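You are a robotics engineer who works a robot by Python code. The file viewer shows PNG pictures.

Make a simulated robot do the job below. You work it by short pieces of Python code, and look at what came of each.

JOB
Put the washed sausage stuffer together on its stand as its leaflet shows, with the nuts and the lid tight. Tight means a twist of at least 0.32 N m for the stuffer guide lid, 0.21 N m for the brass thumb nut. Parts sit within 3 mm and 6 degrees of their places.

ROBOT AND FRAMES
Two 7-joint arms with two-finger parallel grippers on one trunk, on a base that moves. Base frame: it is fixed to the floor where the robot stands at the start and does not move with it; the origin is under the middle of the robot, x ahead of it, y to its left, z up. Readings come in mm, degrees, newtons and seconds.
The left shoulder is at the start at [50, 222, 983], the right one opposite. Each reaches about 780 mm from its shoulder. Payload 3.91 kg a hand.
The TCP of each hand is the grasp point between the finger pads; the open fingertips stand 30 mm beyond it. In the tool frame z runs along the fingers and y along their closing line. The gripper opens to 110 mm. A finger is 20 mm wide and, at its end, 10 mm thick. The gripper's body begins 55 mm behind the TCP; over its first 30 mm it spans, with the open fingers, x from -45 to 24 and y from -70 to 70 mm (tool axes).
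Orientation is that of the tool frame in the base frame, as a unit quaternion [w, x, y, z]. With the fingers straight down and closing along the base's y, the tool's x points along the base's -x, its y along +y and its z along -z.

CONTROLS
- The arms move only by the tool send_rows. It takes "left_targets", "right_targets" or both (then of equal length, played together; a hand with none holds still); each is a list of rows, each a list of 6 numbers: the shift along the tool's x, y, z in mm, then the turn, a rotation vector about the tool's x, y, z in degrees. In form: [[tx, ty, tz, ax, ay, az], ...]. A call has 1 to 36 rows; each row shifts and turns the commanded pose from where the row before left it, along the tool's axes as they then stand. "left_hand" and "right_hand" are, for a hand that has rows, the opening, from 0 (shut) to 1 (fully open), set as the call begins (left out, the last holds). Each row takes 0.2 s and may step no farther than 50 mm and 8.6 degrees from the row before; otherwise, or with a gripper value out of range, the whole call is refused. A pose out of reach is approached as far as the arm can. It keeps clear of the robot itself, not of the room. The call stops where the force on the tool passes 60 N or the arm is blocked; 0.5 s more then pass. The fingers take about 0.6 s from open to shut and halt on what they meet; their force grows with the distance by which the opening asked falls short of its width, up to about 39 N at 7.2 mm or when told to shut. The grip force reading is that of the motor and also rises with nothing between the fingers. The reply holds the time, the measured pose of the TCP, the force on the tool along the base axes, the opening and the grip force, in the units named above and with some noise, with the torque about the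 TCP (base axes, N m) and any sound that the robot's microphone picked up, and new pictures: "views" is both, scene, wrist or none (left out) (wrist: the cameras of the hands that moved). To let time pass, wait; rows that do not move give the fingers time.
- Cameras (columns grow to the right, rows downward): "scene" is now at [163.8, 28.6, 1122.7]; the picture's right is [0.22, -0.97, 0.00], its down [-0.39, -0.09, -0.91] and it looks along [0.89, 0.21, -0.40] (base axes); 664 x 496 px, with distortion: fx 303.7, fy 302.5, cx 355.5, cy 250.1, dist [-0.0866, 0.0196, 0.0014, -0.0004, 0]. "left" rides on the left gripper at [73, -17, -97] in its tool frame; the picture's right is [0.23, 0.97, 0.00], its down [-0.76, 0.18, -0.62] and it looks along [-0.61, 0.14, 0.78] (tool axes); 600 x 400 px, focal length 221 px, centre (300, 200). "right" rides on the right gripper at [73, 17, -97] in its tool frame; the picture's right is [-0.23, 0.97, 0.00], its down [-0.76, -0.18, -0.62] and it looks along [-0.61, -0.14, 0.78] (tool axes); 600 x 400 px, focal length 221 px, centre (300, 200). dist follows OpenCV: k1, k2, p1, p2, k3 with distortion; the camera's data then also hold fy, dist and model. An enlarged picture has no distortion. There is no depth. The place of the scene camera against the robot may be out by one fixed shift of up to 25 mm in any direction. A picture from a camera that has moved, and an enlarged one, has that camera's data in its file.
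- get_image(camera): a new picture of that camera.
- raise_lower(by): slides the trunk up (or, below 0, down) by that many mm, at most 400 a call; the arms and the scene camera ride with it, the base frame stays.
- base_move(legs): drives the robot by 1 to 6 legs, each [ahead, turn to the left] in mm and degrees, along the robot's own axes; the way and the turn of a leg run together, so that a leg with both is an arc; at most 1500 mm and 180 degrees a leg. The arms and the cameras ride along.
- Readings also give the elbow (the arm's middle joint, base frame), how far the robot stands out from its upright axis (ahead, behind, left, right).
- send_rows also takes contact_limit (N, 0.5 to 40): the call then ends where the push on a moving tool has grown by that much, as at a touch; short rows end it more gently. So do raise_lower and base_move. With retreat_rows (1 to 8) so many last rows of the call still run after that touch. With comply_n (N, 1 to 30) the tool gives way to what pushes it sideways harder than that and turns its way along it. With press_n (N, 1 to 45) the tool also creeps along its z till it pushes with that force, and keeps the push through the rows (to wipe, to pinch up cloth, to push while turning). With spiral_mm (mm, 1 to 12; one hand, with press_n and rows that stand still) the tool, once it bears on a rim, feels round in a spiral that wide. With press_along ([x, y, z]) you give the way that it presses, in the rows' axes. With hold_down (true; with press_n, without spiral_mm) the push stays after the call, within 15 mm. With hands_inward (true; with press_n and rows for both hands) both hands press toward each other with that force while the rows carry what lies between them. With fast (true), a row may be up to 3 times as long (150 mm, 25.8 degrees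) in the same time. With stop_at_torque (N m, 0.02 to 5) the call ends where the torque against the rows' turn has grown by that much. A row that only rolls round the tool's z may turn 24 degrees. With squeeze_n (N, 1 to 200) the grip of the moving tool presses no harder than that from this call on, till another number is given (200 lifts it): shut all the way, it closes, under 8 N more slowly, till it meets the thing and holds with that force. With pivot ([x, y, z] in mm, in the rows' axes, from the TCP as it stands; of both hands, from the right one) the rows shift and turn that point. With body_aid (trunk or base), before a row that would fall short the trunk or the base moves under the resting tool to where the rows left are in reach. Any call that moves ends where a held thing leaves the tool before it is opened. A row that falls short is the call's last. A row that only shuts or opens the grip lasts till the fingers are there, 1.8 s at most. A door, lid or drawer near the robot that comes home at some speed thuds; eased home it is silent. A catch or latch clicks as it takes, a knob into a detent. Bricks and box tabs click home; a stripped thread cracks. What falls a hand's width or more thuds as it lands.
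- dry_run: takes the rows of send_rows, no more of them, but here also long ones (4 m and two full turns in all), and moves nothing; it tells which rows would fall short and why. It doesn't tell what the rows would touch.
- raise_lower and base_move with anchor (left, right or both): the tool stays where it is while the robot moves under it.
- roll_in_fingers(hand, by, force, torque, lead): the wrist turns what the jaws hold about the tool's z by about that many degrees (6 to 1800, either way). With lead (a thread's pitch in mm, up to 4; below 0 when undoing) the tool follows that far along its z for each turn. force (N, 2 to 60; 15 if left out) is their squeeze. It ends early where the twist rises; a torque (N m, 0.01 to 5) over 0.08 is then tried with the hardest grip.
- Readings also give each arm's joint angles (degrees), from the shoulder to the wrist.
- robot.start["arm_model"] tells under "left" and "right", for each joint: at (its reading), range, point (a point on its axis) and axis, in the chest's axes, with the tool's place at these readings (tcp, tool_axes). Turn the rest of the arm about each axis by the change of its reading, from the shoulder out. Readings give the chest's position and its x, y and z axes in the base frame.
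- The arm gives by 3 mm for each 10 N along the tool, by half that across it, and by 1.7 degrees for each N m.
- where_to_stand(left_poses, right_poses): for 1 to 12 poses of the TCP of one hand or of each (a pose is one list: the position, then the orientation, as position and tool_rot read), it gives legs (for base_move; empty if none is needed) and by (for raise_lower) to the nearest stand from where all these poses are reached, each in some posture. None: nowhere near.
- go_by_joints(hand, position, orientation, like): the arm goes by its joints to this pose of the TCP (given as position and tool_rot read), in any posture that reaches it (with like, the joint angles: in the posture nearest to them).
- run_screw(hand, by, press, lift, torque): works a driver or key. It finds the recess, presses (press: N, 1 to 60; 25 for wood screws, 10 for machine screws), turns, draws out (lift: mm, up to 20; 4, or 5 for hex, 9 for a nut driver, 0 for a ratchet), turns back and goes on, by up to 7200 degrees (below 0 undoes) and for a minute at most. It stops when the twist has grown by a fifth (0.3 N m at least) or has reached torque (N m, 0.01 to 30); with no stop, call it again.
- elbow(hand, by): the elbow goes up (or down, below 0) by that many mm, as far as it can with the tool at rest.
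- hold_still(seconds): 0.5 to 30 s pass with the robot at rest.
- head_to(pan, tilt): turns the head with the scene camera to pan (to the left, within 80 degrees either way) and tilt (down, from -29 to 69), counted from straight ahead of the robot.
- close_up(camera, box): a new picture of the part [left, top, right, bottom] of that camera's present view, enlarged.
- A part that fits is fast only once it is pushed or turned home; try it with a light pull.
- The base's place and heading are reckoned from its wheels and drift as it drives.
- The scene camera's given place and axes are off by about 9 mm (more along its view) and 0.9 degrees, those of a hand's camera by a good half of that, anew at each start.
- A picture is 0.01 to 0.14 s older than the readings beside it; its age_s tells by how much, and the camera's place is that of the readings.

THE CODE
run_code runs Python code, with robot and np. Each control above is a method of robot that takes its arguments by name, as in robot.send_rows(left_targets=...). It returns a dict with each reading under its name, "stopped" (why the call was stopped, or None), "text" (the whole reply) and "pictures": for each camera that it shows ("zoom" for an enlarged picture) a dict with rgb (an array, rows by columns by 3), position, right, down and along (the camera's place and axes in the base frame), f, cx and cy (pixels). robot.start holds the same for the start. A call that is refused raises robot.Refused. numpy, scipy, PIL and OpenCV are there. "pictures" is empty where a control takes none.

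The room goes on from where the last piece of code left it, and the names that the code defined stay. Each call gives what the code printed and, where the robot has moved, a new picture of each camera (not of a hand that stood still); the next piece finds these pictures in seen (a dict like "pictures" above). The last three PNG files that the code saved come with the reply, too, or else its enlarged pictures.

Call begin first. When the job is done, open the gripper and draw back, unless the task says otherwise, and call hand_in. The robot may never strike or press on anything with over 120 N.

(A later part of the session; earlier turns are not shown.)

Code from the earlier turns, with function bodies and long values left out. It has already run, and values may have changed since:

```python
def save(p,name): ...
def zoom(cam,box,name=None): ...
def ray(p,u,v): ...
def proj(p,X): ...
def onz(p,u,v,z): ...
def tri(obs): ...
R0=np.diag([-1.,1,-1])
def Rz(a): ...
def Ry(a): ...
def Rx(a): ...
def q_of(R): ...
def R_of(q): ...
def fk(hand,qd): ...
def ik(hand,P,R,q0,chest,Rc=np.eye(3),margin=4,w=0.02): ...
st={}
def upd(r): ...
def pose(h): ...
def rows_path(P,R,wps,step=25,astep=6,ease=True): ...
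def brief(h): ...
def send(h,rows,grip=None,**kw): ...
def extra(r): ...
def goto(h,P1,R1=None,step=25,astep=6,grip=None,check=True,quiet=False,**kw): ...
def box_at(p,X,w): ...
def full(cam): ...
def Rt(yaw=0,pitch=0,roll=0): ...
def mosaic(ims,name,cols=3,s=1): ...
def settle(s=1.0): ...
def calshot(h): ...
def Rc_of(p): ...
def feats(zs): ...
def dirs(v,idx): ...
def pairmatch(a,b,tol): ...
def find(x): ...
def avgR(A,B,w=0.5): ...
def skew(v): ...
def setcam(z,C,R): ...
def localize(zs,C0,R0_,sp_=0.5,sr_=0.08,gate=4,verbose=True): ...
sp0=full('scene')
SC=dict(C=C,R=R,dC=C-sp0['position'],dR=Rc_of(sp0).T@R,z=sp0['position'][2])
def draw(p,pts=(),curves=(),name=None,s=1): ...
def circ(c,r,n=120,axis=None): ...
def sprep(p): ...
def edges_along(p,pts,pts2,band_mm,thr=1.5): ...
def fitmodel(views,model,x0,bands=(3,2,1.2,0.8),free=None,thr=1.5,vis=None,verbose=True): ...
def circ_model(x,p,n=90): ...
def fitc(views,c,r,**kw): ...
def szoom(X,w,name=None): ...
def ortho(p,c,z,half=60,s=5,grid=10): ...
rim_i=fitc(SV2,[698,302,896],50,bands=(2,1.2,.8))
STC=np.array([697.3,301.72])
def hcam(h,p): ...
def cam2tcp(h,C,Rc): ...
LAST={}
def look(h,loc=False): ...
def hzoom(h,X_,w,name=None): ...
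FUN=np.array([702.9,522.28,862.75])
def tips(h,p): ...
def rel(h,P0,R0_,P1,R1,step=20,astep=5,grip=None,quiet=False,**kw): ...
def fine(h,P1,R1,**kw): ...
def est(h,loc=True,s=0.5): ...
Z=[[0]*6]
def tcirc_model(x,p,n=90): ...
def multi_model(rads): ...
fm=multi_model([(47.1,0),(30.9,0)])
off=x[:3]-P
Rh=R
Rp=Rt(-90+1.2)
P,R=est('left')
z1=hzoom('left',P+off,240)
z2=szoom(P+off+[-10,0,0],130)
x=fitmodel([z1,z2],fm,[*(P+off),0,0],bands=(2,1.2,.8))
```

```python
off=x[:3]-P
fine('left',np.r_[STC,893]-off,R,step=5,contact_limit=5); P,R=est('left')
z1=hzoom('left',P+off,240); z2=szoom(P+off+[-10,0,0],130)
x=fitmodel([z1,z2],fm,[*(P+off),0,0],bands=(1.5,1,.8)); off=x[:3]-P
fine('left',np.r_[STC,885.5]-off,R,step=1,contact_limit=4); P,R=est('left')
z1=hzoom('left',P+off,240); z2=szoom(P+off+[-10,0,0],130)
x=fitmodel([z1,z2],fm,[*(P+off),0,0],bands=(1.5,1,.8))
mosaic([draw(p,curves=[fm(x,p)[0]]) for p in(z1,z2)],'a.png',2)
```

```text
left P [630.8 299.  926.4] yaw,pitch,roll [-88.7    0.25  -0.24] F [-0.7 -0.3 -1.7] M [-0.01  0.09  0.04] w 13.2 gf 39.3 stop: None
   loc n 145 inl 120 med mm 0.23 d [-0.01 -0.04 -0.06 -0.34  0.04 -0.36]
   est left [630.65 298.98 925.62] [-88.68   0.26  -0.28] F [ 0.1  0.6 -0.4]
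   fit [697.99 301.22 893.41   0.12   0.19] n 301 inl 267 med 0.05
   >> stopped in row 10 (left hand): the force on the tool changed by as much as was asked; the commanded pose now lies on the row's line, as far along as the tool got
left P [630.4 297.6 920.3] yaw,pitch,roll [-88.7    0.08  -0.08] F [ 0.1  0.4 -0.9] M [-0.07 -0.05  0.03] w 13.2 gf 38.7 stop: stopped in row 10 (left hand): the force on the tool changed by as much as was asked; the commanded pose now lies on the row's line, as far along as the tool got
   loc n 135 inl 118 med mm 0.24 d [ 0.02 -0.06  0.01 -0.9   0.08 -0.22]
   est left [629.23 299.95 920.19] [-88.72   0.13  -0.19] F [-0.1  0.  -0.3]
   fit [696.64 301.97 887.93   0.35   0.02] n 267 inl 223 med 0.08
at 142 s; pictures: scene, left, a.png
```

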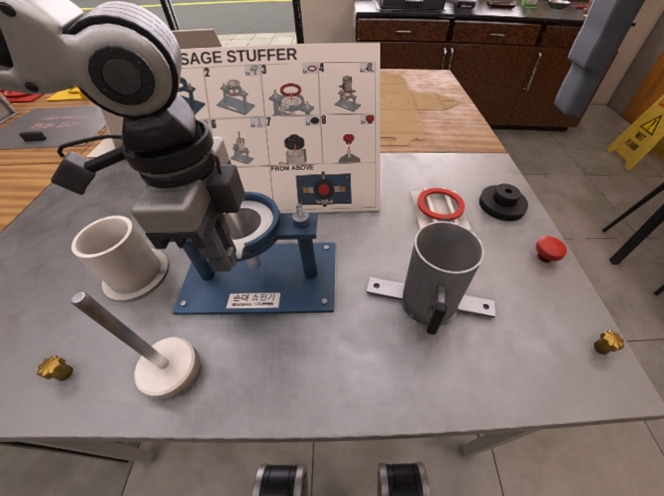

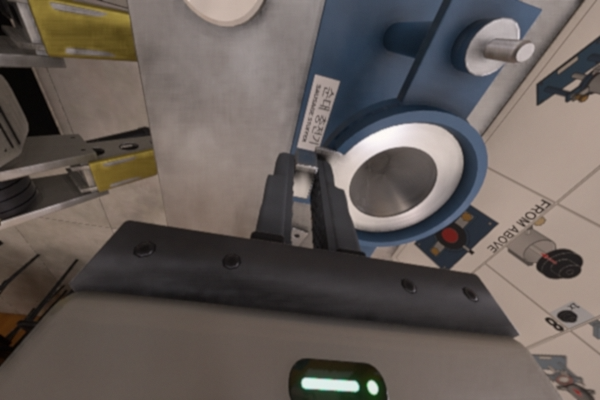

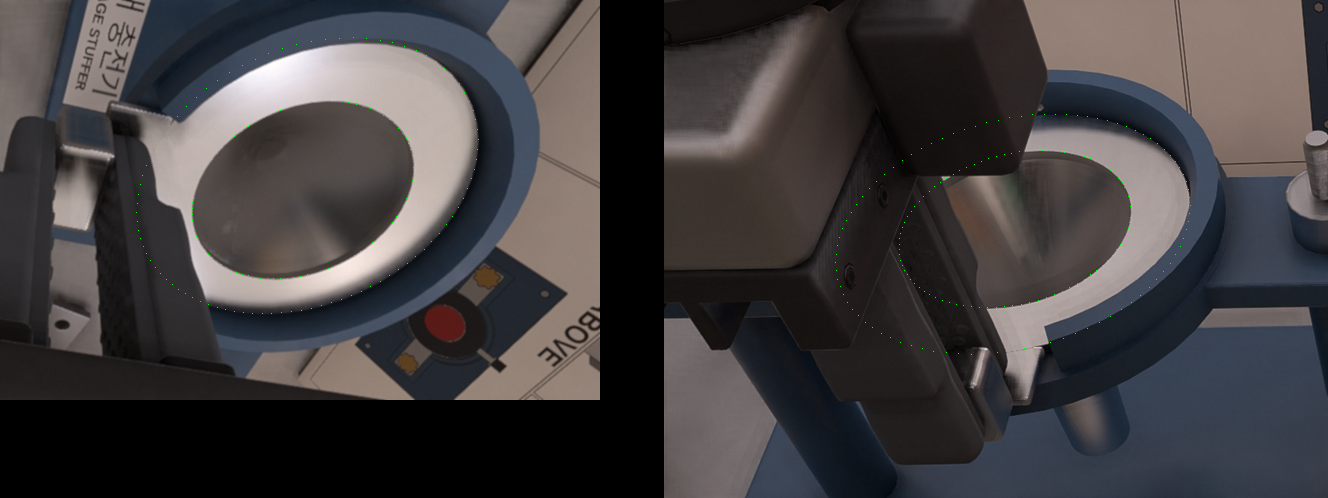

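```python
rel('left',P,R,P+[0.6,-0.2,0],R,step=1)
send('left',Z*4,grip=26/110); brief('left')
rel('left',P,R,P+[0,0,40],R,step=8,contact_limit=6)
goto('left',[620,400,1060],Rt(-60)); goto('left',[600,600,1080],Rt(0))
z2=szoom([690,302,888],130)
x=fitmodel([z2],fm,[*STC,887.8,0,0],bands=(2,1.2,.8),free=[0,1])
draw(z2,curves=[fm(x,z2)[0]],name='a.png',s=1.5)
```

```text
left P [632.9 299.3 921.9] yaw,pitch,roll [-88.7    0.16  -0.16] F [-0.1  0.4 -0.1] M [-0.07 -0.02  0.04] w 13.2 gf 38.7 stop: None
left P [633.  299.3 921.9] yaw,pitch,roll [-88.7    0.08  -0.08] F [-0.4 -0.4 -0.2] M [ 0.    0.01 -0.01] w 26.2 gf 0.0 stop: None
left P [630.5 299.5 960.8] yaw,pitch,roll [-88.7    0.08  -0.08] F [-0.4  0.5  0.2] M [ 0.01 -0.03 -0.01] w 26.2 gf 0.2 stop: None
   >> left joints allow a turn about the tool's z of: [170.0, -190.0]
left P [ 619.3  400.7 1059.8] yaw,pitch,roll [-59.84  -0.07  -0.35] F [ 0.7 -0.5  0.1] M [0.01 0.   0.01] w 26.2 gf 0.0 stop: None
   >> left joints allow a turn about the tool's z of: [190.0, -150.0]
left P [ 601.4  598.6 1081.7] yaw,pitch,roll [-0.34 -0.11  0.11] F [-0.5 -0.1 -0.5] M [-0.05  0.01  0.03] w 26.2 gf 0.1 stop: None
   fit [698.02 302.15 887.8    0.     0.  ] n 142 inl 122 med 0.13
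at 150 s; pictures: scene, left, a.png
```

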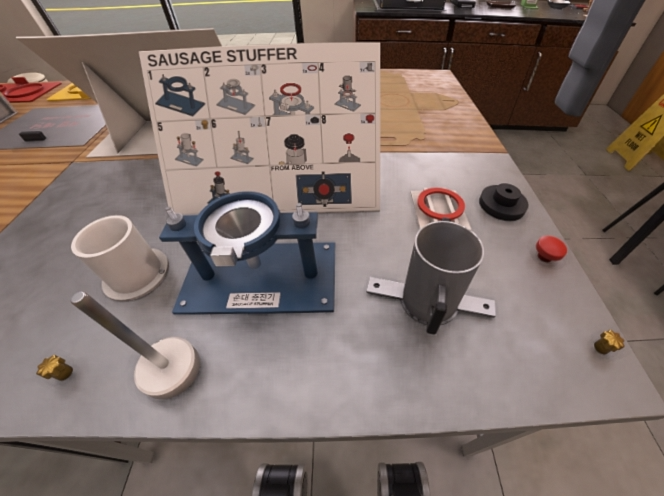

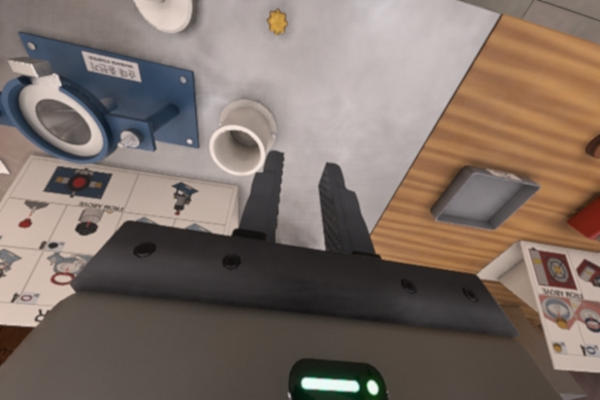

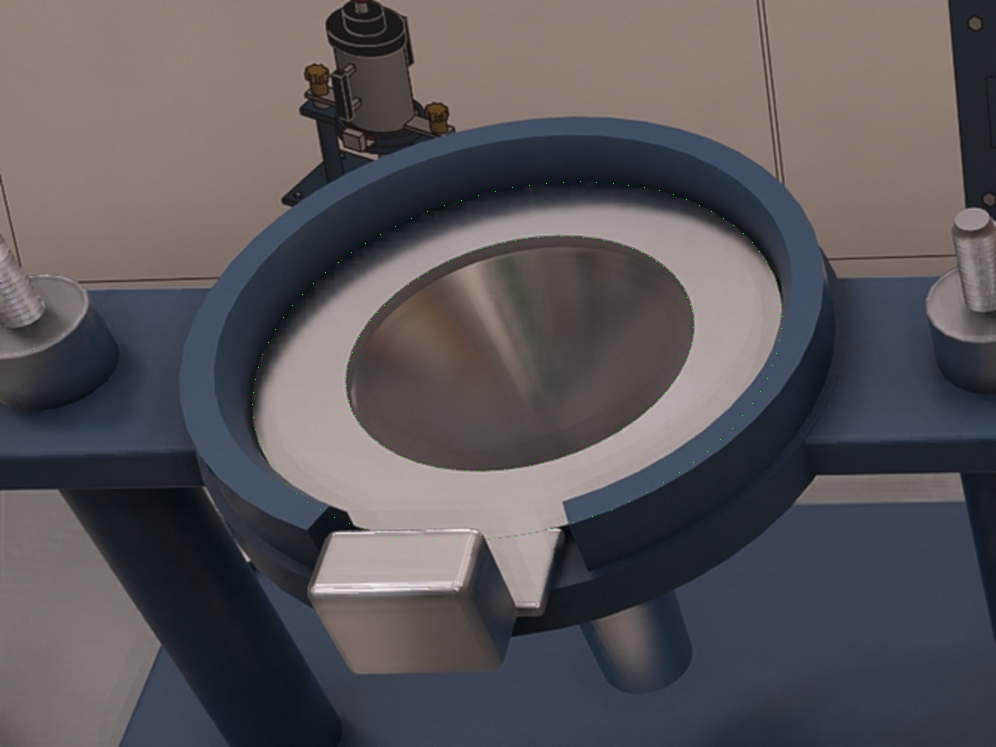

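```python
spc=setcam(sp0,SC['C'],SC['R'])
g0=onz(spc,441,203,780); l0=onz(spc,504,200,778); k0=onz(spc,551,247,790); b0=onz(spc,448,247,890); n0=onz(spc,610,338,790)
print(g0,l0,k0,b0,n0, onz(spc,380,212,760))
RV={k:[szoom(X_,w)] for k,X_,w in [('g',g0,80),('l',l0,80),('k',k0,60),('b',b0-[0,0,70],170),('n',n0,60)]}
for P,R in [([700,-20,1020],R0),([760,-80,980],Rt(20,-10)),([700,-120,1000],Rt(50,0)),([620,-120,980],Rt(0,0))]:
    try: goto('right',P,R)
    except RuntimeError: continue
    est('right')
    for k,X_,w in [('g',g0,120),('l',l0,120),('k',k0,100),('b',b0-[0,0,70],260),('n',n0,100)]: RV[k].append(hzoom('right',X_,w))
mosaic([p['rgb'] for k in 'glkbn' for p in RV[k]],'a.png',len(RV['g']),0.45)
```

```text
[863.28 -30.65 780.  ] [ 877.08 -167.11  778.  ] [ 736.94 -201.18  790.  ] [649.95  26.85 890.  ] [ 565.85 -216.29  790.  ] [858.09  90.81 760.  ]
   >> right joints allow a turn about the tool's z of: [310.0, -50.0]
right P [ 699.2  -19.2 1020.8] yaw,pitch,roll [-0.11  0.    0.23] F [0.4 0.  0.4] M [-0.04  0.01 -0.01] w 109.9 gf 0.0 stop: None
   loc n 68 inl 53 med mm 0.32 d [-0.03 -0.   -0.02  0.36 -0.71 -0.04]
   est right [ 698.95  -19.68 1020.44] [-0.23 -0.1   0.15] F [-0.1 -0.7 -0.3]
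   >> right joints allow a turn about the tool's z of: [330.0, -10.0]
right P [759.5 -80.7 978.9] yaw,pitch,roll [20.12 -9.77 -0.1 ] F [ 0.6 -0.5 -1.1] M [0.03 0.03 0.  ] w 109.9 gf 0.0 stop: None
   loc n 117 inl 83 med mm 0.41 d [-0.02  0.01 -0.05  0.4  -0.3  -0.09]
   est right [759.99 -81.04 979.45] [20.   -9.75 -0.18] F [ 0.2 -0.2 -0.1]
DRY: right hand would fall short: row 5, 6, 7 (row 5: joint 7 at its end (1 is at the shoulder); short by 10.0 mm and 4.0 degrees; another posture of the arm reaches the last pose; with body_aid the robot looks for a place from which the rows are in reach)
   >> right joints allow a turn about the tool's z of: [300.0, -40.0]
right P [ 621.1 -120.1  979.7] yaw,pitch,roll [ 0.34 -0.12  0.23] F [-0.2  0.4 -1. ] M [0.   0.04 0.06] w 109.9 gf 0.1 stop: None
   loc n 60 inl 47 med mm 0.30 d [-0.   -0.14 -0.02  0.18 -0.4  -0.38]
   est right [ 621.18 -120.44  979.56] [ 0.3  -0.06  0.18] F [0.2 1.  0.5]
at 157 s; pictures: scene, right, a.png
```

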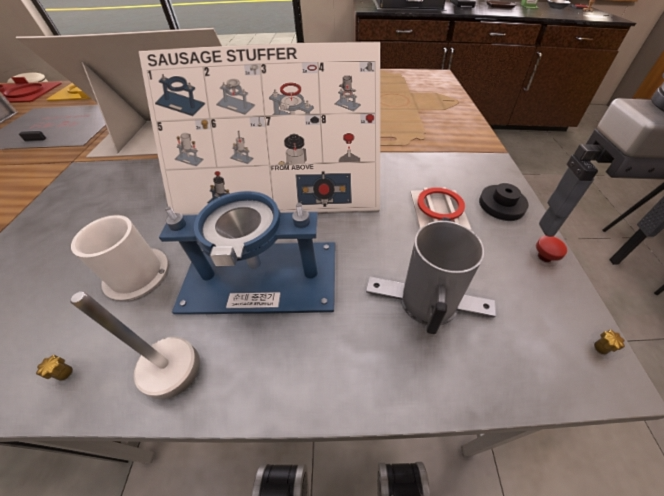

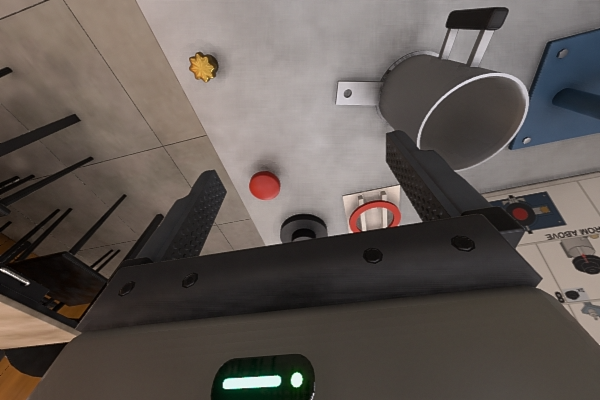

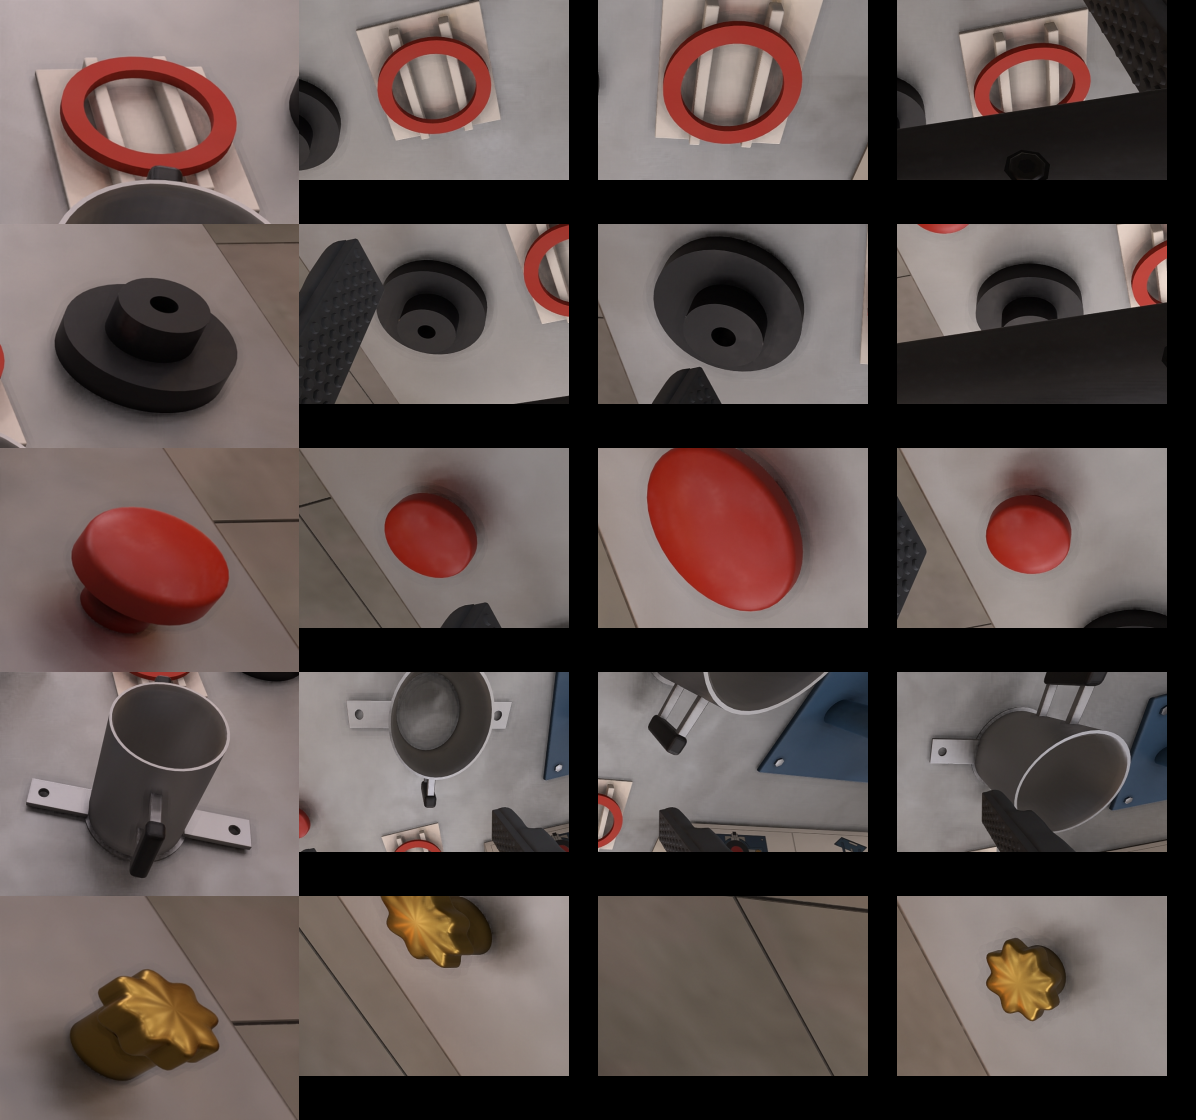

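```python
def m2(k,i,u,v):  # mosaic coords -> picture coords
    return (RV[k][i],(u-299*i)/0.45,(v-224*'glkbn'.index(k))/0.45)
print('g',tri([m2('g',0,149,114),m2('g',1,434,87),m2('g',2,733,85)]))
print('l',tri([m2('l',0,164,303),m2('l',1,426,332),m2('l',2,723,337)]))
print('n',tri([m2('n',0,168,1012),m2('n',1,415,920),m2('n',3,1019,982)]))
print('k',tri([m2('k',0,155,555),m2('k',1,429,537),m2('k',3,1028,537)]))
print('b',tri([m2('b',0,169,726),m2('b',3,1072,780)]))
print('earR',tri([m2('b',0,234,829),m2('b',1,359,714),m2('b',3,942,751)]))
print('earL',tri([m2('b',0,44,793),m2('b',1,498,716)]))
g=tri([m2('g',0,149,114),m2('g',1,434,87),m2('g',2,733,85)])[0]
go=fitc(RV['g'][:3],g,45,bands=(4,2,1.2,.8)); gi=fitc(RV['g'][:3],go[:3],34,bands=(4,2,1.2,.8))
mosaic([draw(p,curves=[circ(x[:3],x[3]) for x in(go,gi)]) for p in RV['g']],'a.png',2)
```

```text
g (array([858.99, -30.61, 782.22]), array([0.85, 0.35, 0.98]))
l (array([ 878.98, -169.65,  801.16]), array([0.92, 0.57, 0.51]))
n (array([ 562.94, -220.28,  792.41]), array([0.6 , 0.56, 0.05]))
k (array([ 735.04, -202.06,  793.22]), array([1.43, 0.69, 1.45]))
b (array([646.09,  25.65, 892.07]), array([2.21, 2.21]))
earR (array([631.88, -58.79, 770.97]), array([1.17, 0.2 , 1.06]))
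earL (array([673.3 , 108.37, 769.76]), array([0.27, 0.27]))
   fit [862.55 -30.88 782.41  46.9 ] n 261 inl 224 med 0.15
   fit [862.58 -30.87 782.46  34.9 ] n 269 inl 239 med 0.12
at 157 s; pictures: a.png
```

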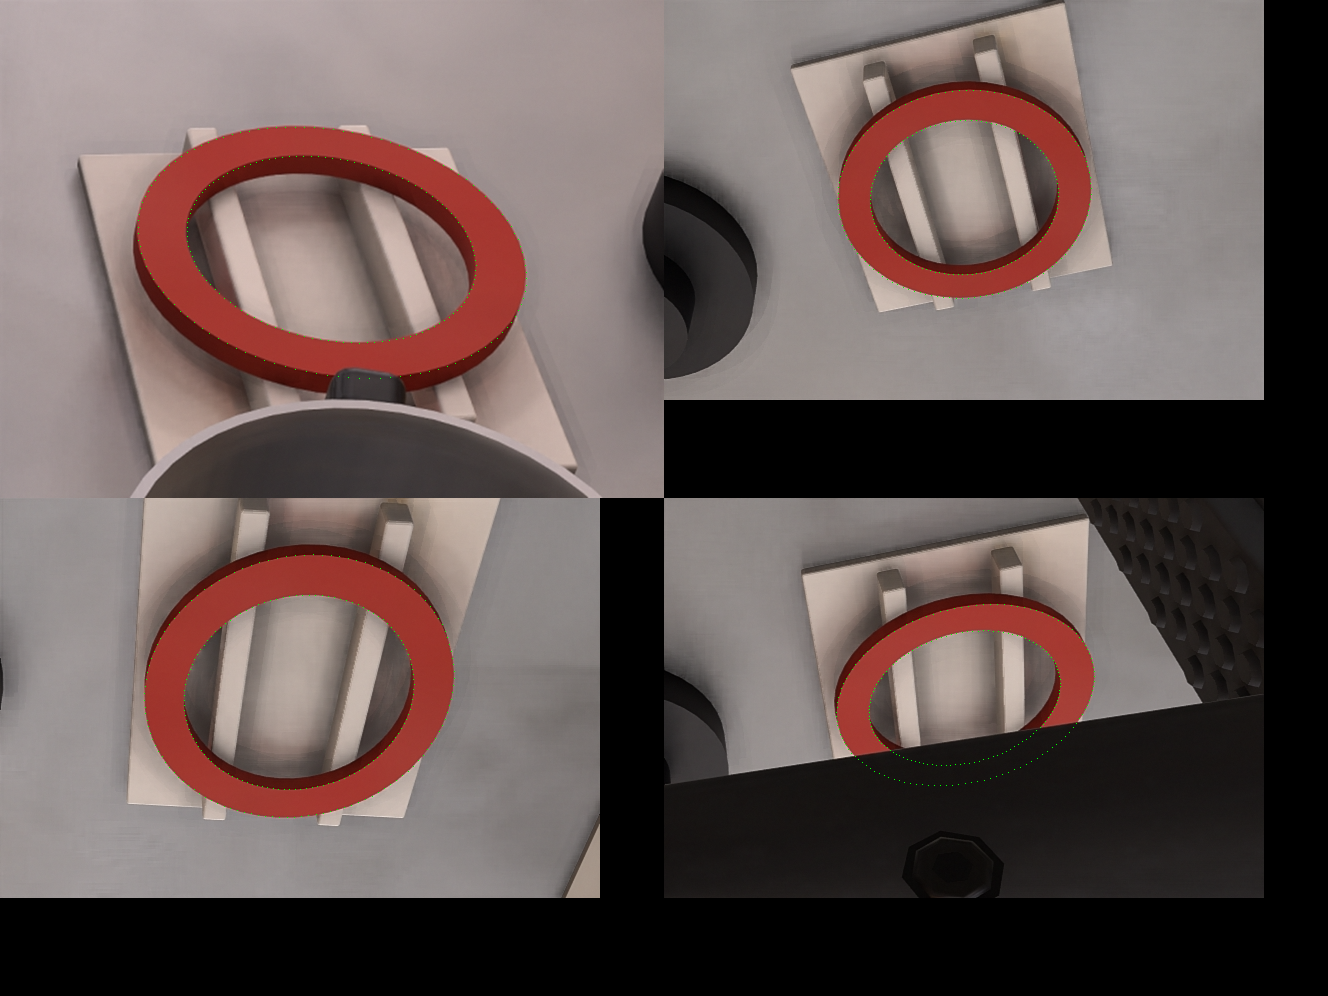

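```python
def arc_model(a0,a1):
    def m(x,p):
        a=np.radians(np.linspace(a0,a1,40)); f=lambda a:np.stack([x[0]+x[3]*np.cos(a),x[1]+x[3]*np.sin(a),x[2]+0*a],1)
        return f(a),f(a+.01)
    return m
gb=fitmodel(RV['g'],arc_model(130,215),[*go[:2],776.4,46.9],bands=(1.5,1),free=[2])
GAS=np.array([862.57,-30.87,782.43]); u=np.array([np.cos(np.radians(1.2)),np.sin(np.radians(1.2))])
gp=GAS[:2]-40.2*u
Rg=Rt(-88.8)
goto('right',[720,-100,1000],Rt(-50),grip=34/110)
goto('right',[gp[0],gp[1],960],Rg)
goto('right',[gp[0],gp[1],860],Rg,step=15); P,R=est('right'); print(st['right_joint angles'])
p=LAST['right']; z=hzoom('right',P+[15,0,-40],240)
w=st['right_grip_width']/2
lad=[P+R@np.array([10,s*(w+t),zz]) for s in(-1,1) for t in(0,10,15) for zz in(30,20,10,0)]
x=fitmodel([z],multi_model([(46.9,0),(34.9,0)]),[*GAS,0,0],free=[0,1],bands=(2,1.2,.8))
draw(z,pts=lad,curves=[circ(GAS,46.9),circ(GAS,34.9)],name='a.png',s=1.5)
z=szoom(P+[0,0,-30],110); draw(z,pts=[P+R@np.array([-10,s*(w+t),zz]) for s in(-1,1) for t in(0,10,15) for zz in(30,20,10,0)],name='b.png',s=1.5)
```

```text
fit [862.55 -30.88 776.46  46.9 ] n 154 inl 139 med 0.14
   >> right joints allow a turn about the tool's z of: [270.0, -80.0]
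right P [ 719.  -101.4 1001.1] yaw,pitch,roll [-50.31   0.11  -0.3 ] F [ 0.9  0.1 -0.5] M [ 0.01 -0.01  0.  ] w 34.0 gf 0.0 stop: None
   >> right joints allow a turn about the tool's z of: [240.0, -110.0]
right P [824.7 -29.4 957.4] yaw,pitch,roll [-88.79  -0.08  -0.08] F [-0.1  0.2  0.9] M [-0.03 -0.02 -0.02] w 34.0 gf 0.1 stop: None
   >> right joints allow a turn about the tool's z of: [230.0, -110.0]
right P [820.8 -34.2 861. ] yaw,pitch,roll [-88.7   -0.08  -0.08] F [-0.1 -0.1 -1. ] M [-0.04  0.06 -0.01] w 34.0 gf 0.0 stop: None
   est right [820.46 -33.43 861.3 ] [-88.75  -0.12  -0.08] F [-0.7 -0.2  1. ]
[97.1, 28.6, -109.8, 65.5, -77.4, 77.9, -56.6]
   fit [862.56 -28.85 782.43   0.     0.  ] n 130 inl 119 med 0.05
at 164 s; pictures: scene, right, a.png, b.png
```

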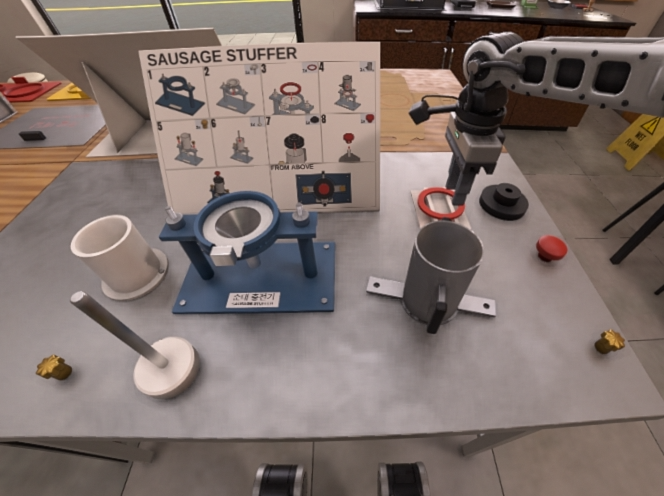

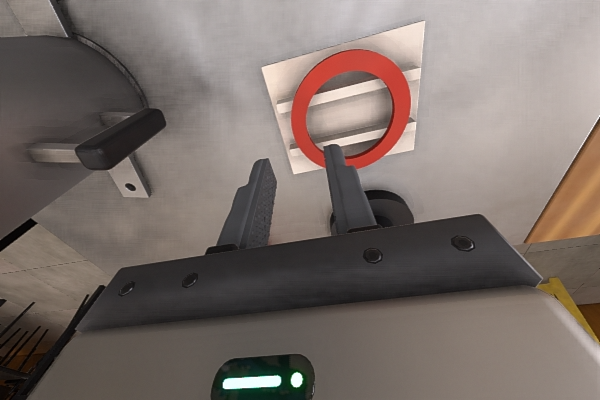

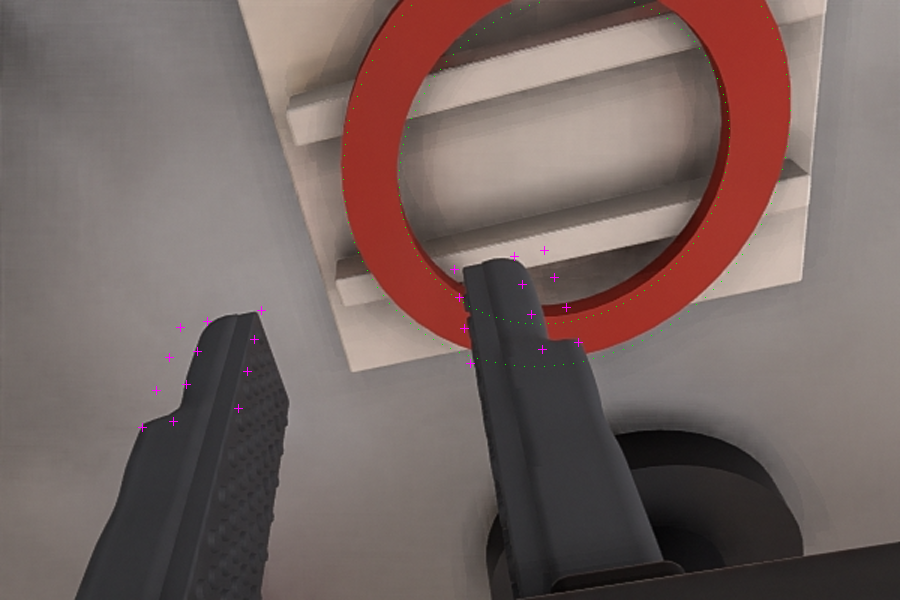

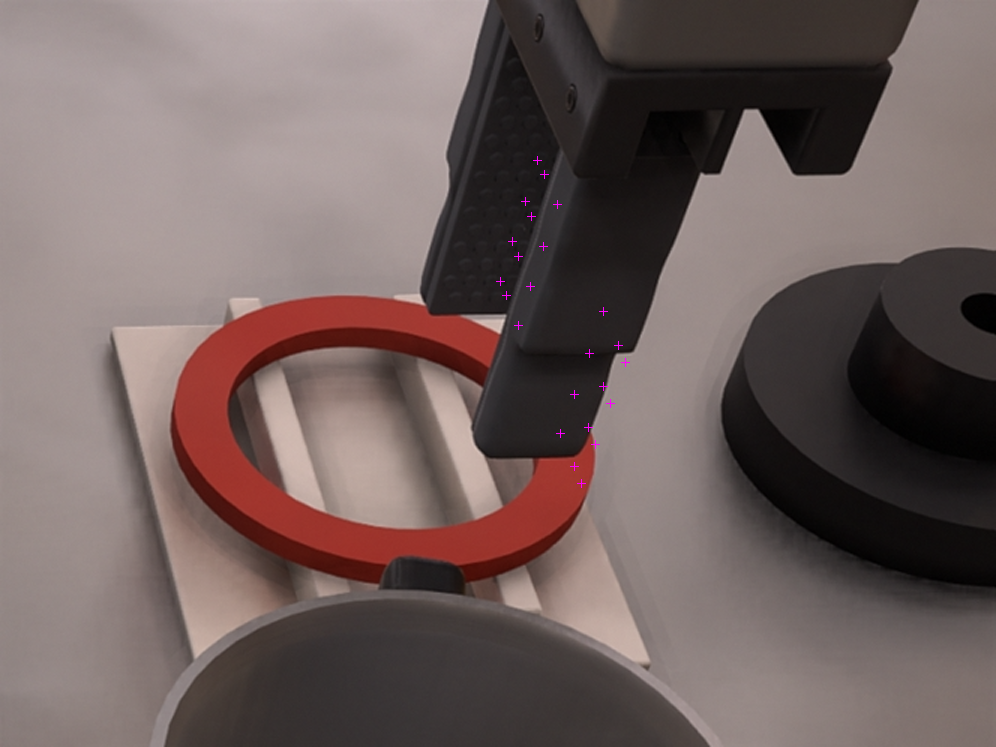

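```python
gm=multi_model([(46.9,0),(34.9,0)])
def gfit(c,scene=False,free=[0,1,2],bands=(3,2,1.2,.8)):
    z=hzoom('right',c,330); vs=[z]
    x=fitmodel(vs,gm,[*c,0,0],free=free,bands=bands); return x,z
x,z=gfit(GAS+[0,2,0])
def gtarget(x,h): return np.r_[x[:2]-40.2*u,x[2]-6+1.0+30+h]
fine('right',gtarget(x,12),Rg,step=8,contact_limit=6); P,R=est('right',False)
x,z=gfit(GAS)
fine('right',gtarget(x,0),Rg,step=3,contact_limit=5); P,R=est('right',False)
x,z=gfit(GAS); print(gtarget(x,0)-P)
draw(z,curves=[gm(x,z)[0]],name='a.png',s=1.5)
z=szoom(GAS+[-20,0,0],90,'b.png')
```

```text
fit [862.56 -28.87 782.35   0.     0.  ] n 156 inl 143 med 0.06
right P [824.1 -29.4 819.1] yaw,pitch,roll [-88.54  -0.08  -0.08] F [0.  0.8 0.2] M [ 0.03  0.03 -0.04] w 34.0 gf 0.0 stop: None
   est right [823.54 -29.63 818.67] [-88.77  -0.06  -0.04] F [ 0.3  0.  -0.1]
   fit [863.48 -29.61 782.03   0.     0.  ] n 157 inl 150 med 0.05
right P [822.7 -31.1 807.8] yaw,pitch,roll [-88.79  -0.17   0.48] F [ 0.1 -0.8  0.5] M [ 0.04  0.04 -0.01] w 34.0 gf 0.0 stop: None
   est right [821.05 -31.01 807.86] [-88.76  -0.03   0.41] F [-0.9 -0.7  0.8]
   fit [862.06 -29.22 783.39   0.     0.  ] n 159 inl 154 med 0.04
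[0.82 0.95 0.53]
at 169 s; pictures: scene, right, a.png, b.png
```

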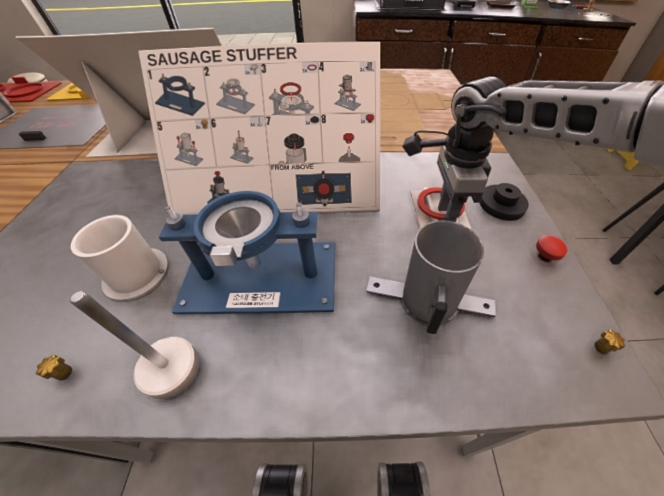

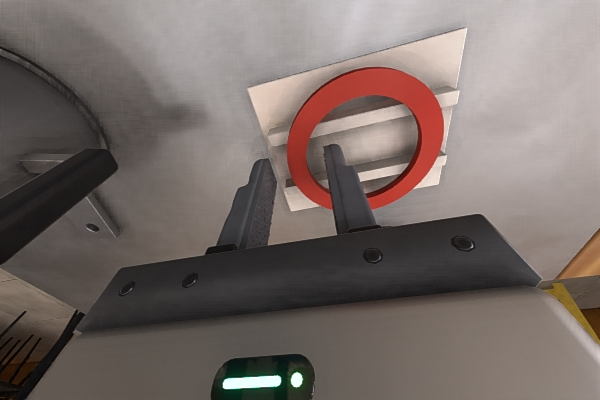

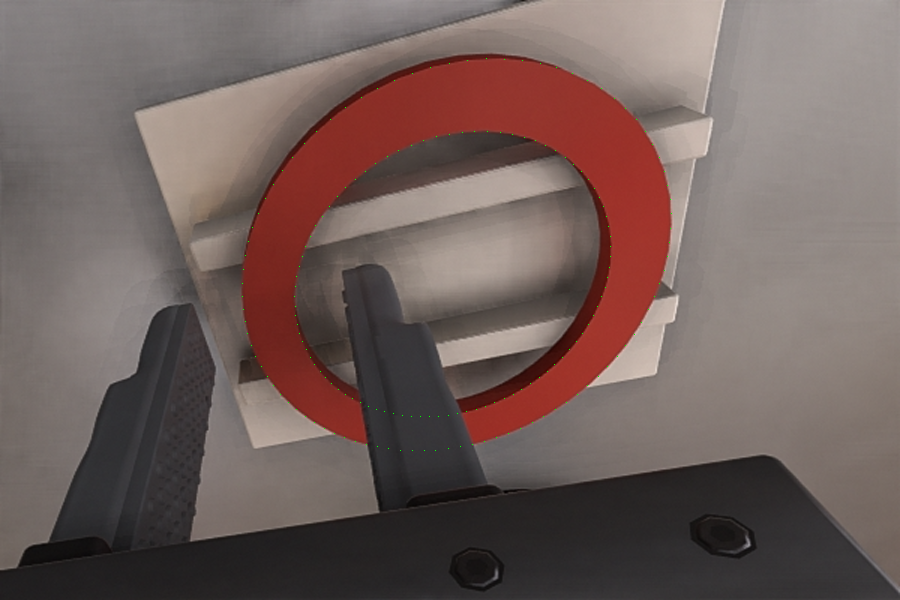

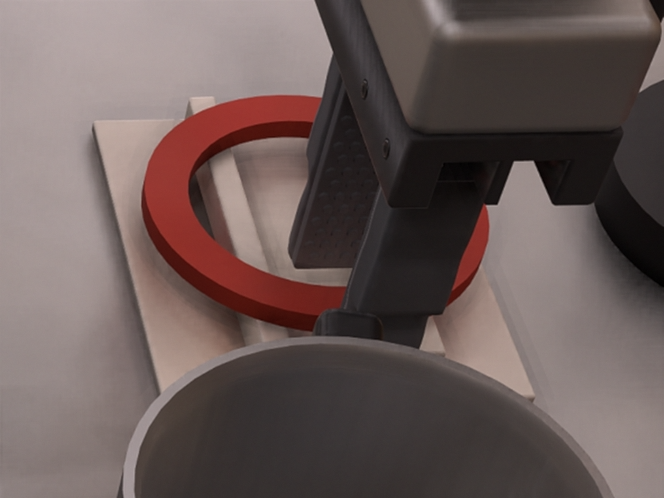

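```python
rel('right',P,R,P+[0.6,0.5,0.3],R,step=1)
send('right',Z*4,grip=0,squeeze_n=8); brief('right')
send('right',Z*3,grip=0,squeeze_n=20); brief('right')
rel('right',P,R,P+[0,0,20],R,step=5,contact_limit=8); P,R=est('right',False)
x,z=gfit(x[:3]+[0,0,20],free=[0,1,2,3,4],bands=(4,2,1.2,.8)); print(x[:3]-P)
draw(z,curves=[gm(x,z)[0]],name='a.png',s=1.5)
z=szoom(GAS+[-20,0,20],90); draw(z,curves=[gm(x,z)[0]],name='b.png')
```

```text
right P [823.3 -29.9 807.2] yaw,pitch,roll [-88.79  -0.17   0.48] F [ 0.6  0.2 -0.5] M [ 0.    0.01 -0.01] w 34.0 gf 0.1 stop: None
right P [823.3 -30.  807.2] yaw,pitch,roll [-88.79  -0.17   0.48] F [-0.4 -0.8  0.3] M [ 0.02 -0.03 -0.04] w 12.6 gf 9.6 stop: None
right P [823.3 -30.  807.2] yaw,pitch,roll [-88.79  -0.17   0.48] F [-0.1  0.4  0.4] M [ 0.04 -0.02 -0.05] w 12.5 gf 19.3 stop: None
right P [823.8 -30.5 827.7] yaw,pitch,roll [-88.79  -0.25   0.4 ] F [-0.5  0.  -0.2] M [0.02 0.05 0.01] w 12.5 gf 19.5 stop: None
   est right [822.63 -30.36 827.82] [-88.77  -0.13   0.46] F [ 0.5 -0.5 -0.7]
   fit [863.55 -29.03 802.32  -0.23  -0.02] n 151 inl 138 med 0.05
[ 40.92   1.33 -25.5 ]
at 175 s; pictures: scene, right, a.png, b.png
```

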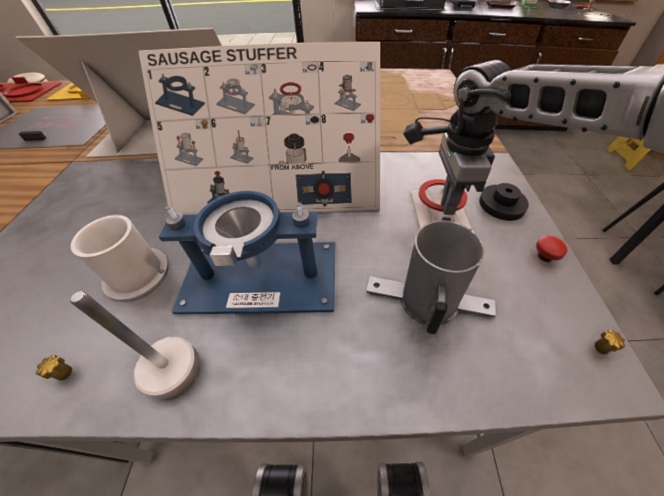

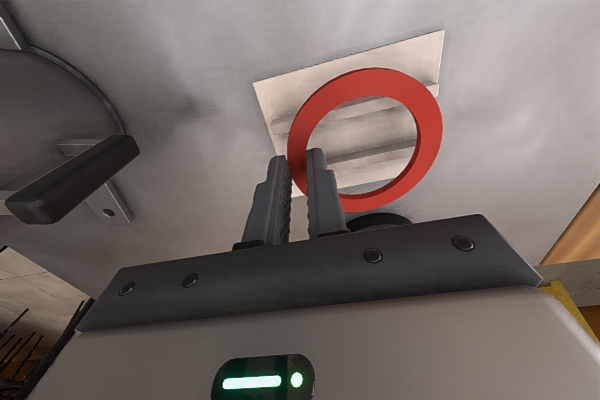

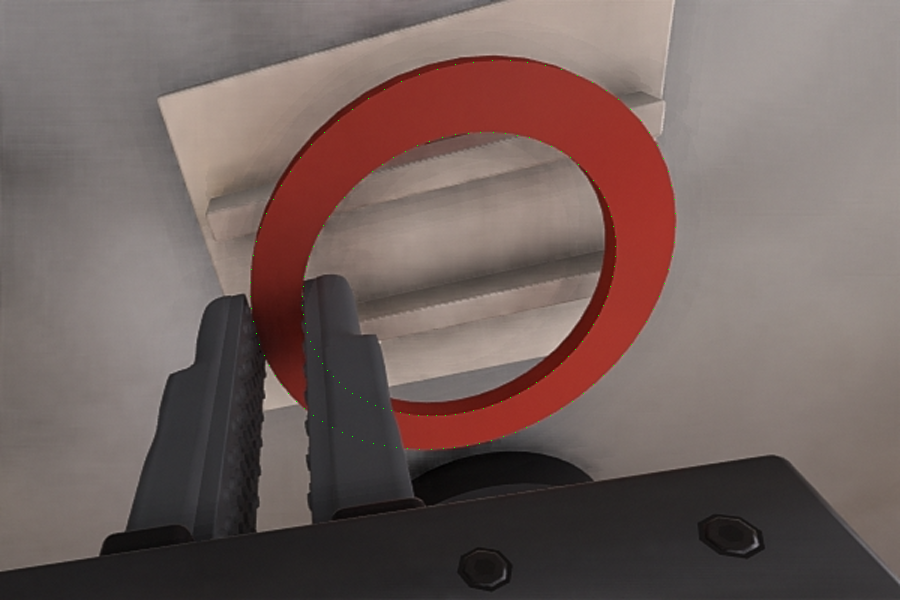

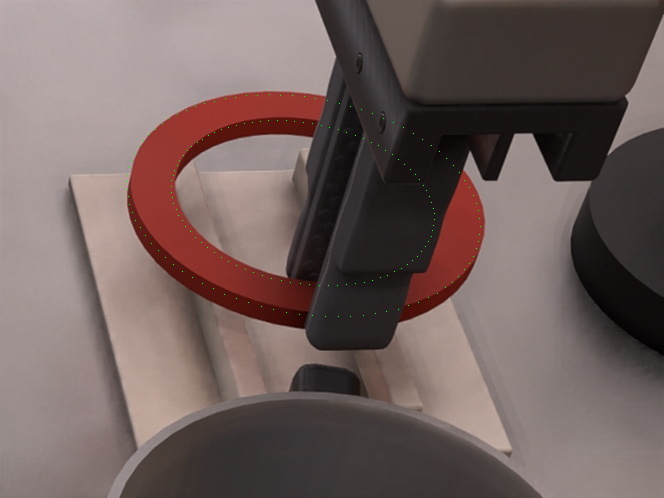

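```python
off=x[:3]-P; Rh=R
goto('right',[800,-30,1000],Rh,step=20)
goto('right',[690,30,1000],Rh,step=20)
goto('right',[STC[0]-off[0],STC[1]-off[1],990],Rh,step=20); P,R=est('right'); print(st['right_joint angles'])
fine('right',np.r_[STC,914]-off,Rh,step=10,contact_limit=5); P,R=est('right')
x,z=gfit(P+off,free=[0,1,2,3,4]); print(x[:3]-P)
z2=szoom([690,302,900],130)
mosaic([draw(p,curves=[gm(x,p)[0],circ(rim_i[:3],50.2),circ(rim_i[:3],56)]) for p in(z,z2)],'a.png',2)
```

```text
>> right joints allow a turn about the tool's z of: [240.0, -120.0]
right P [ 799.   -31.2 1000.5] yaw,pitch,roll [-88.79  -0.25   0.4 ] F [ 0.9 -0.2 -0.1] M [ 0.02  0.02 -0.02] w 12.5 gf 19.3 stop: None
   >> right joints allow a turn about the tool's z of: [220.0, -140.0]
right P [ 692.2   30.  1001.4] yaw,pitch,roll [-88.86   0.4    0.57] F [-0.8  0.1 -1.1] M [-0.04  0.03 -0.01] w 12.5 gf 19.4 stop: None
   >> right joints allow a turn about the tool's z of: [200.0, -160.0]
right P [654.8 301.  987.5] yaw,pitch,roll [-88.7   -0.33   0.16] F [ 0.8  0.8 -0.8] M [0.01 0.03 0.03] w 12.5 gf 19.8 stop: None
   loc n 67 inl 59 med mm 0.36 d [ 0.    0.04  0.06  0.56 -0.65 -0.65]
   est right [653.99 300.55 987.18] [-88.83  -0.48   0.32] F [-0.4 -0.1  0.2]
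[112.6, -11.2, -99.2, 69.2, -64.8, 86.2, -13.4]
right P [659.6 300.2 940.5] yaw,pitch,roll [-88.87  -0.     0.32] F [-1.4  0.7  0.4] M [-0.03  0.01  0.  ] w 12.5 gf 19.6 stop: None
   loc n 65 inl 46 med mm 0.47 d [ 0.01 -0.03 -0.07 -0.18 -0.39 -0.64]
   est right [657.95 300.32 940.33] [-88.88   0.06   0.31] F [0.  0.8 0. ]
   fit [698.79 301.72 914.89   0.09   0.32] n 152 inl 147 med 0.05
[ 40.84   1.4  -25.44]
at 187 s; pictures: scene, right, a.png
```

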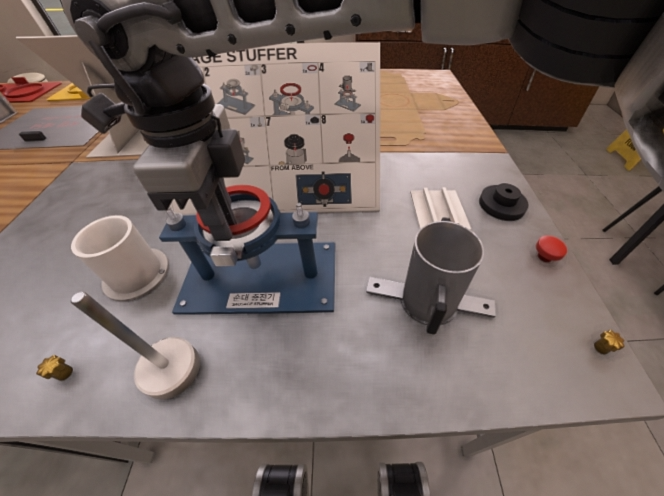

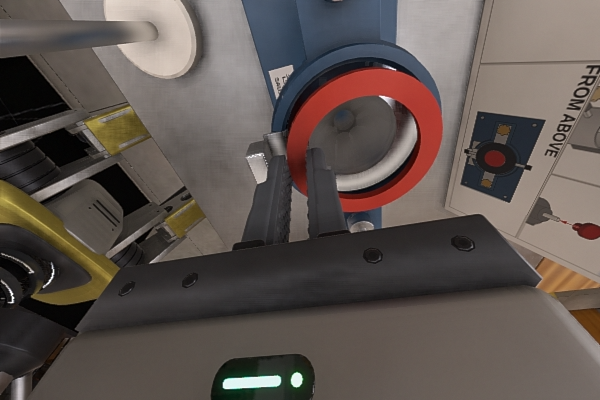

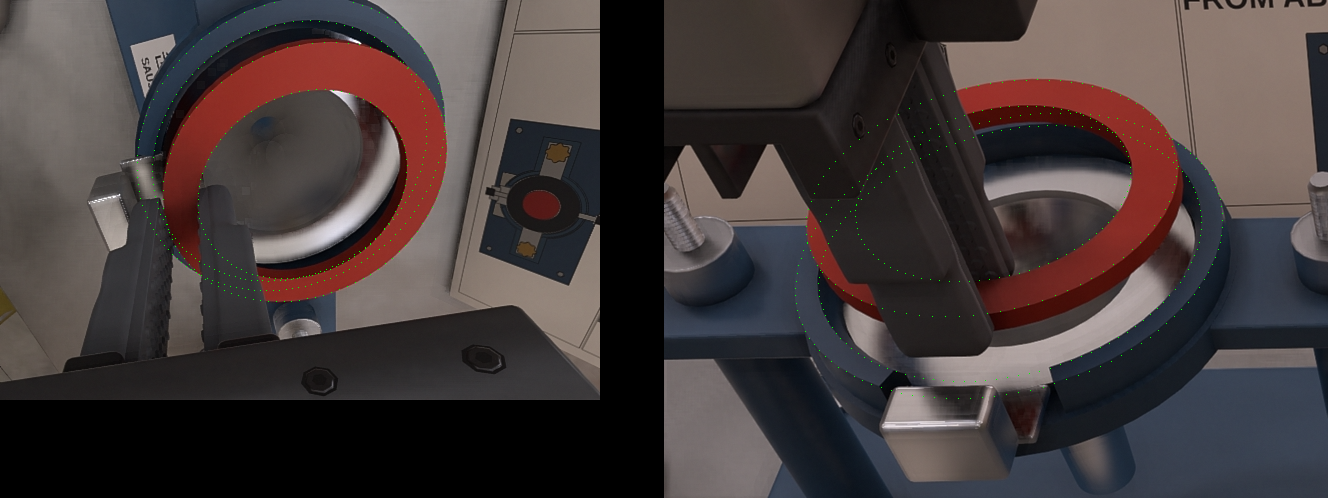

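```python
off=x[:3]-P; TG=np.array([697.7,301.8])
fine('right',np.r_[TG,903]-off,R,step=3,contact_limit=4); P,R=est('right')
x,z=gfit(P+off,free=[0,1,2],bands=(1.5,1,.8)); off=x[:3]-P
fine('right',np.r_[TG,897]-off,R,step=2,contact_limit=4); P,R=est('right')
x,z=gfit(P+off,free=[0,1,2],bands=(1.5,1,.8)); off=x[:3]-P
z2=szoom([690,302,900],130); x2=fitmodel([z2],gm,x,free=[0,1],bands=(1.5,1,.8))
mosaic([draw(p,curves=[gm(x,p)[0],circ(rim_i[:3],50.2),circ(rim_i[:3],56)]) for p in(z,z2)],'a.png',2)
```

```text
right P [656.5 300.9 928.9] yaw,pitch,roll [-88.87  -0.     0.32] F [0.8 1.  0.1] M [ 0.    0.01 -0.01] w 12.5 gf 19.2 stop: None
   loc n 52 inl 31 med mm 0.46 d [-0.01 -0.01 -0.03 -0.07 -0.48 -0.34]
   est right [655.69 300.31 927.59] [-88.88   0.05   0.31] F [ 0.6  0.1 -0.5]
   fit [696.5  301.7  902.08   0.     0.  ] n 157 inl 150 med 0.06
right P [657.3 302.3 922.6] yaw,pitch,roll [-88.87  -0.     0.32] F [-0.2 -0.2 -0.3] M [ 0.    0.   -0.01] w 12.5 gf 19.4 stop: None
   loc n 49 inl 32 med mm 0.27 d [-0.    0.07  0.06  0.57 -0.54  0.06]
   est right [657.29 301.06 922.12] [-88.83  -0.01   0.43] F [-0.2 -0.3 -1. ]
   fit [698.13 302.52 896.85   0.     0.  ] n 157 inl 152 med 0.05
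   fit [699.08 302.22 896.85   0.     0.  ] n 129 inl 113 med 0.08
at 191 s; pictures: scene, right, a.png
```

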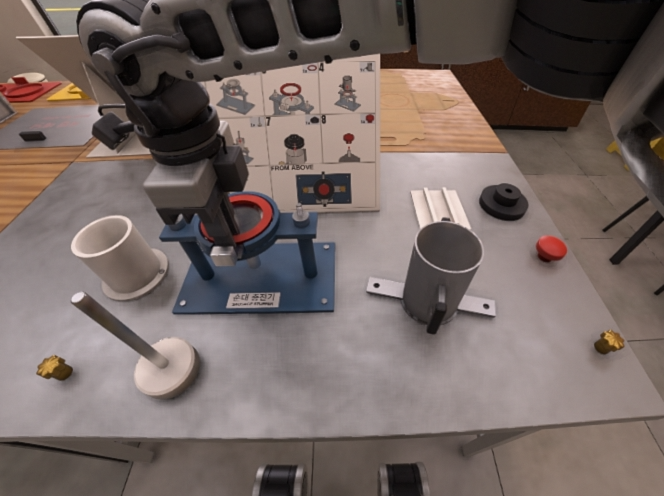

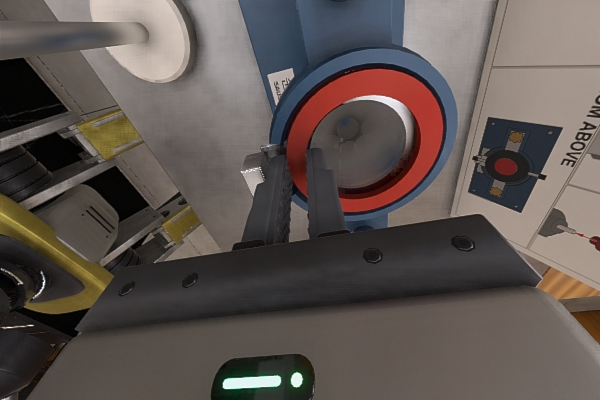

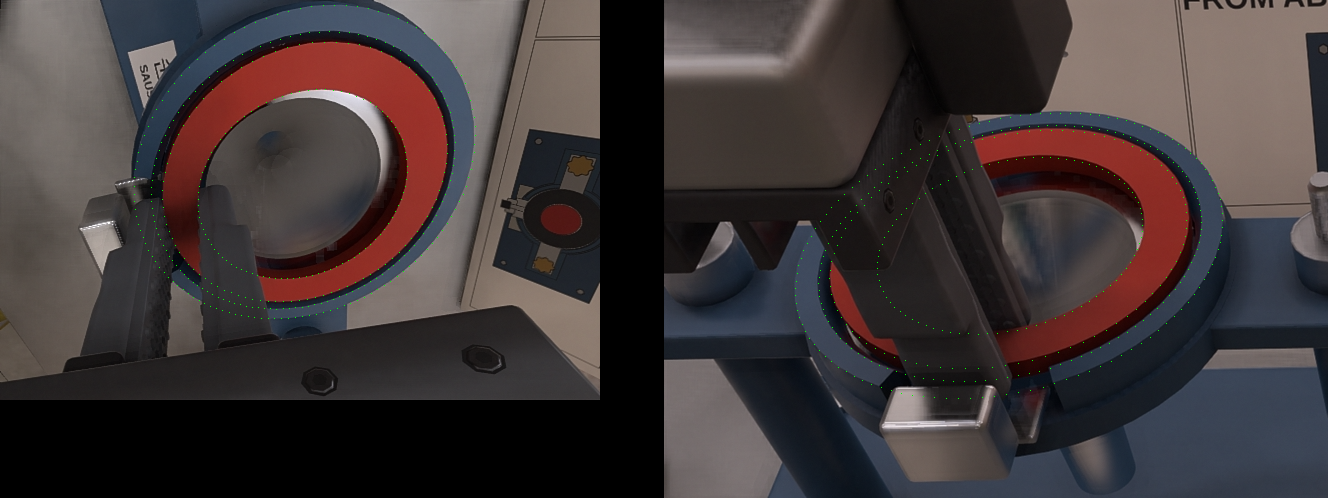

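```python
rel('right',P,R,P+[-0.8,-0.5,-4],R,step=0.7,contact_limit=2.5); P,R=est('right')
x,z=gfit(P+off,free=[0,1,2],bands=(1.5,1,.8))
assert x[2]<894.8
send('right',Z*4,grip=16.5/110); brief('right')
rel('right',P,R,P+[0,0,30],R,step=3,contact_limit=3); P,R=est('right')
x,z=gfit([*TG,893.8],free=[0,1,2,3,4],bands=(2,1.2,.8))
draw(z,curves=[gm(x,z)[0],circ(rim_i[:3],50.2),circ(rim_i[:3],56)],name='a.png',s=1.5)
```

```text
right P [658.3 300.3 920.4] yaw,pitch,roll [-89.03  -0.16   0.32] F [0.1 0.9 1. ] M [-0.02 -0.02  0.  ] w 12.5 gf 19.8 stop: None
   loc n 42 inl 25 med mm 0.39 d [-0.02 -0.03 -0.08 -0.08 -0.69 -0.7 ]
   est right [656.96 300.37 919.81] [-88.9   -0.01   0.28] F [-0.7  0.3  0.6]
   fit [697.73 301.8  894.55   0.     0.  ] n 156 inl 148 med 0.06
right P [658.3 299.1 918.6] yaw,pitch,roll [-89.03  -0.16   0.32] F [0.3 0.  0. ] M [ 0.02 -0.04 -0.02] w 16.5 gf 0.0 stop: None
right P [657.4 300.  948. ] yaw,pitch,roll [-89.03  -0.16   0.32] F [-0.3 -0.5  0.3] M [0.   0.   0.05] w 16.5 gf 0.1 stop: None
   loc n 66 inl 46 med mm 0.43 d [-0.01 -0.01 -0.05 -0.3  -0.57 -0.18]
   est right [656.67 300.07 948.23] [-88.9   -0.06   0.32] F [-0.2 -0.6  0. ]
   fit [696.92 301.81 894.3   -0.18   0.07] n 161 inl 155 med 0.07
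at 198 s; pictures: scene, right, a.png
```

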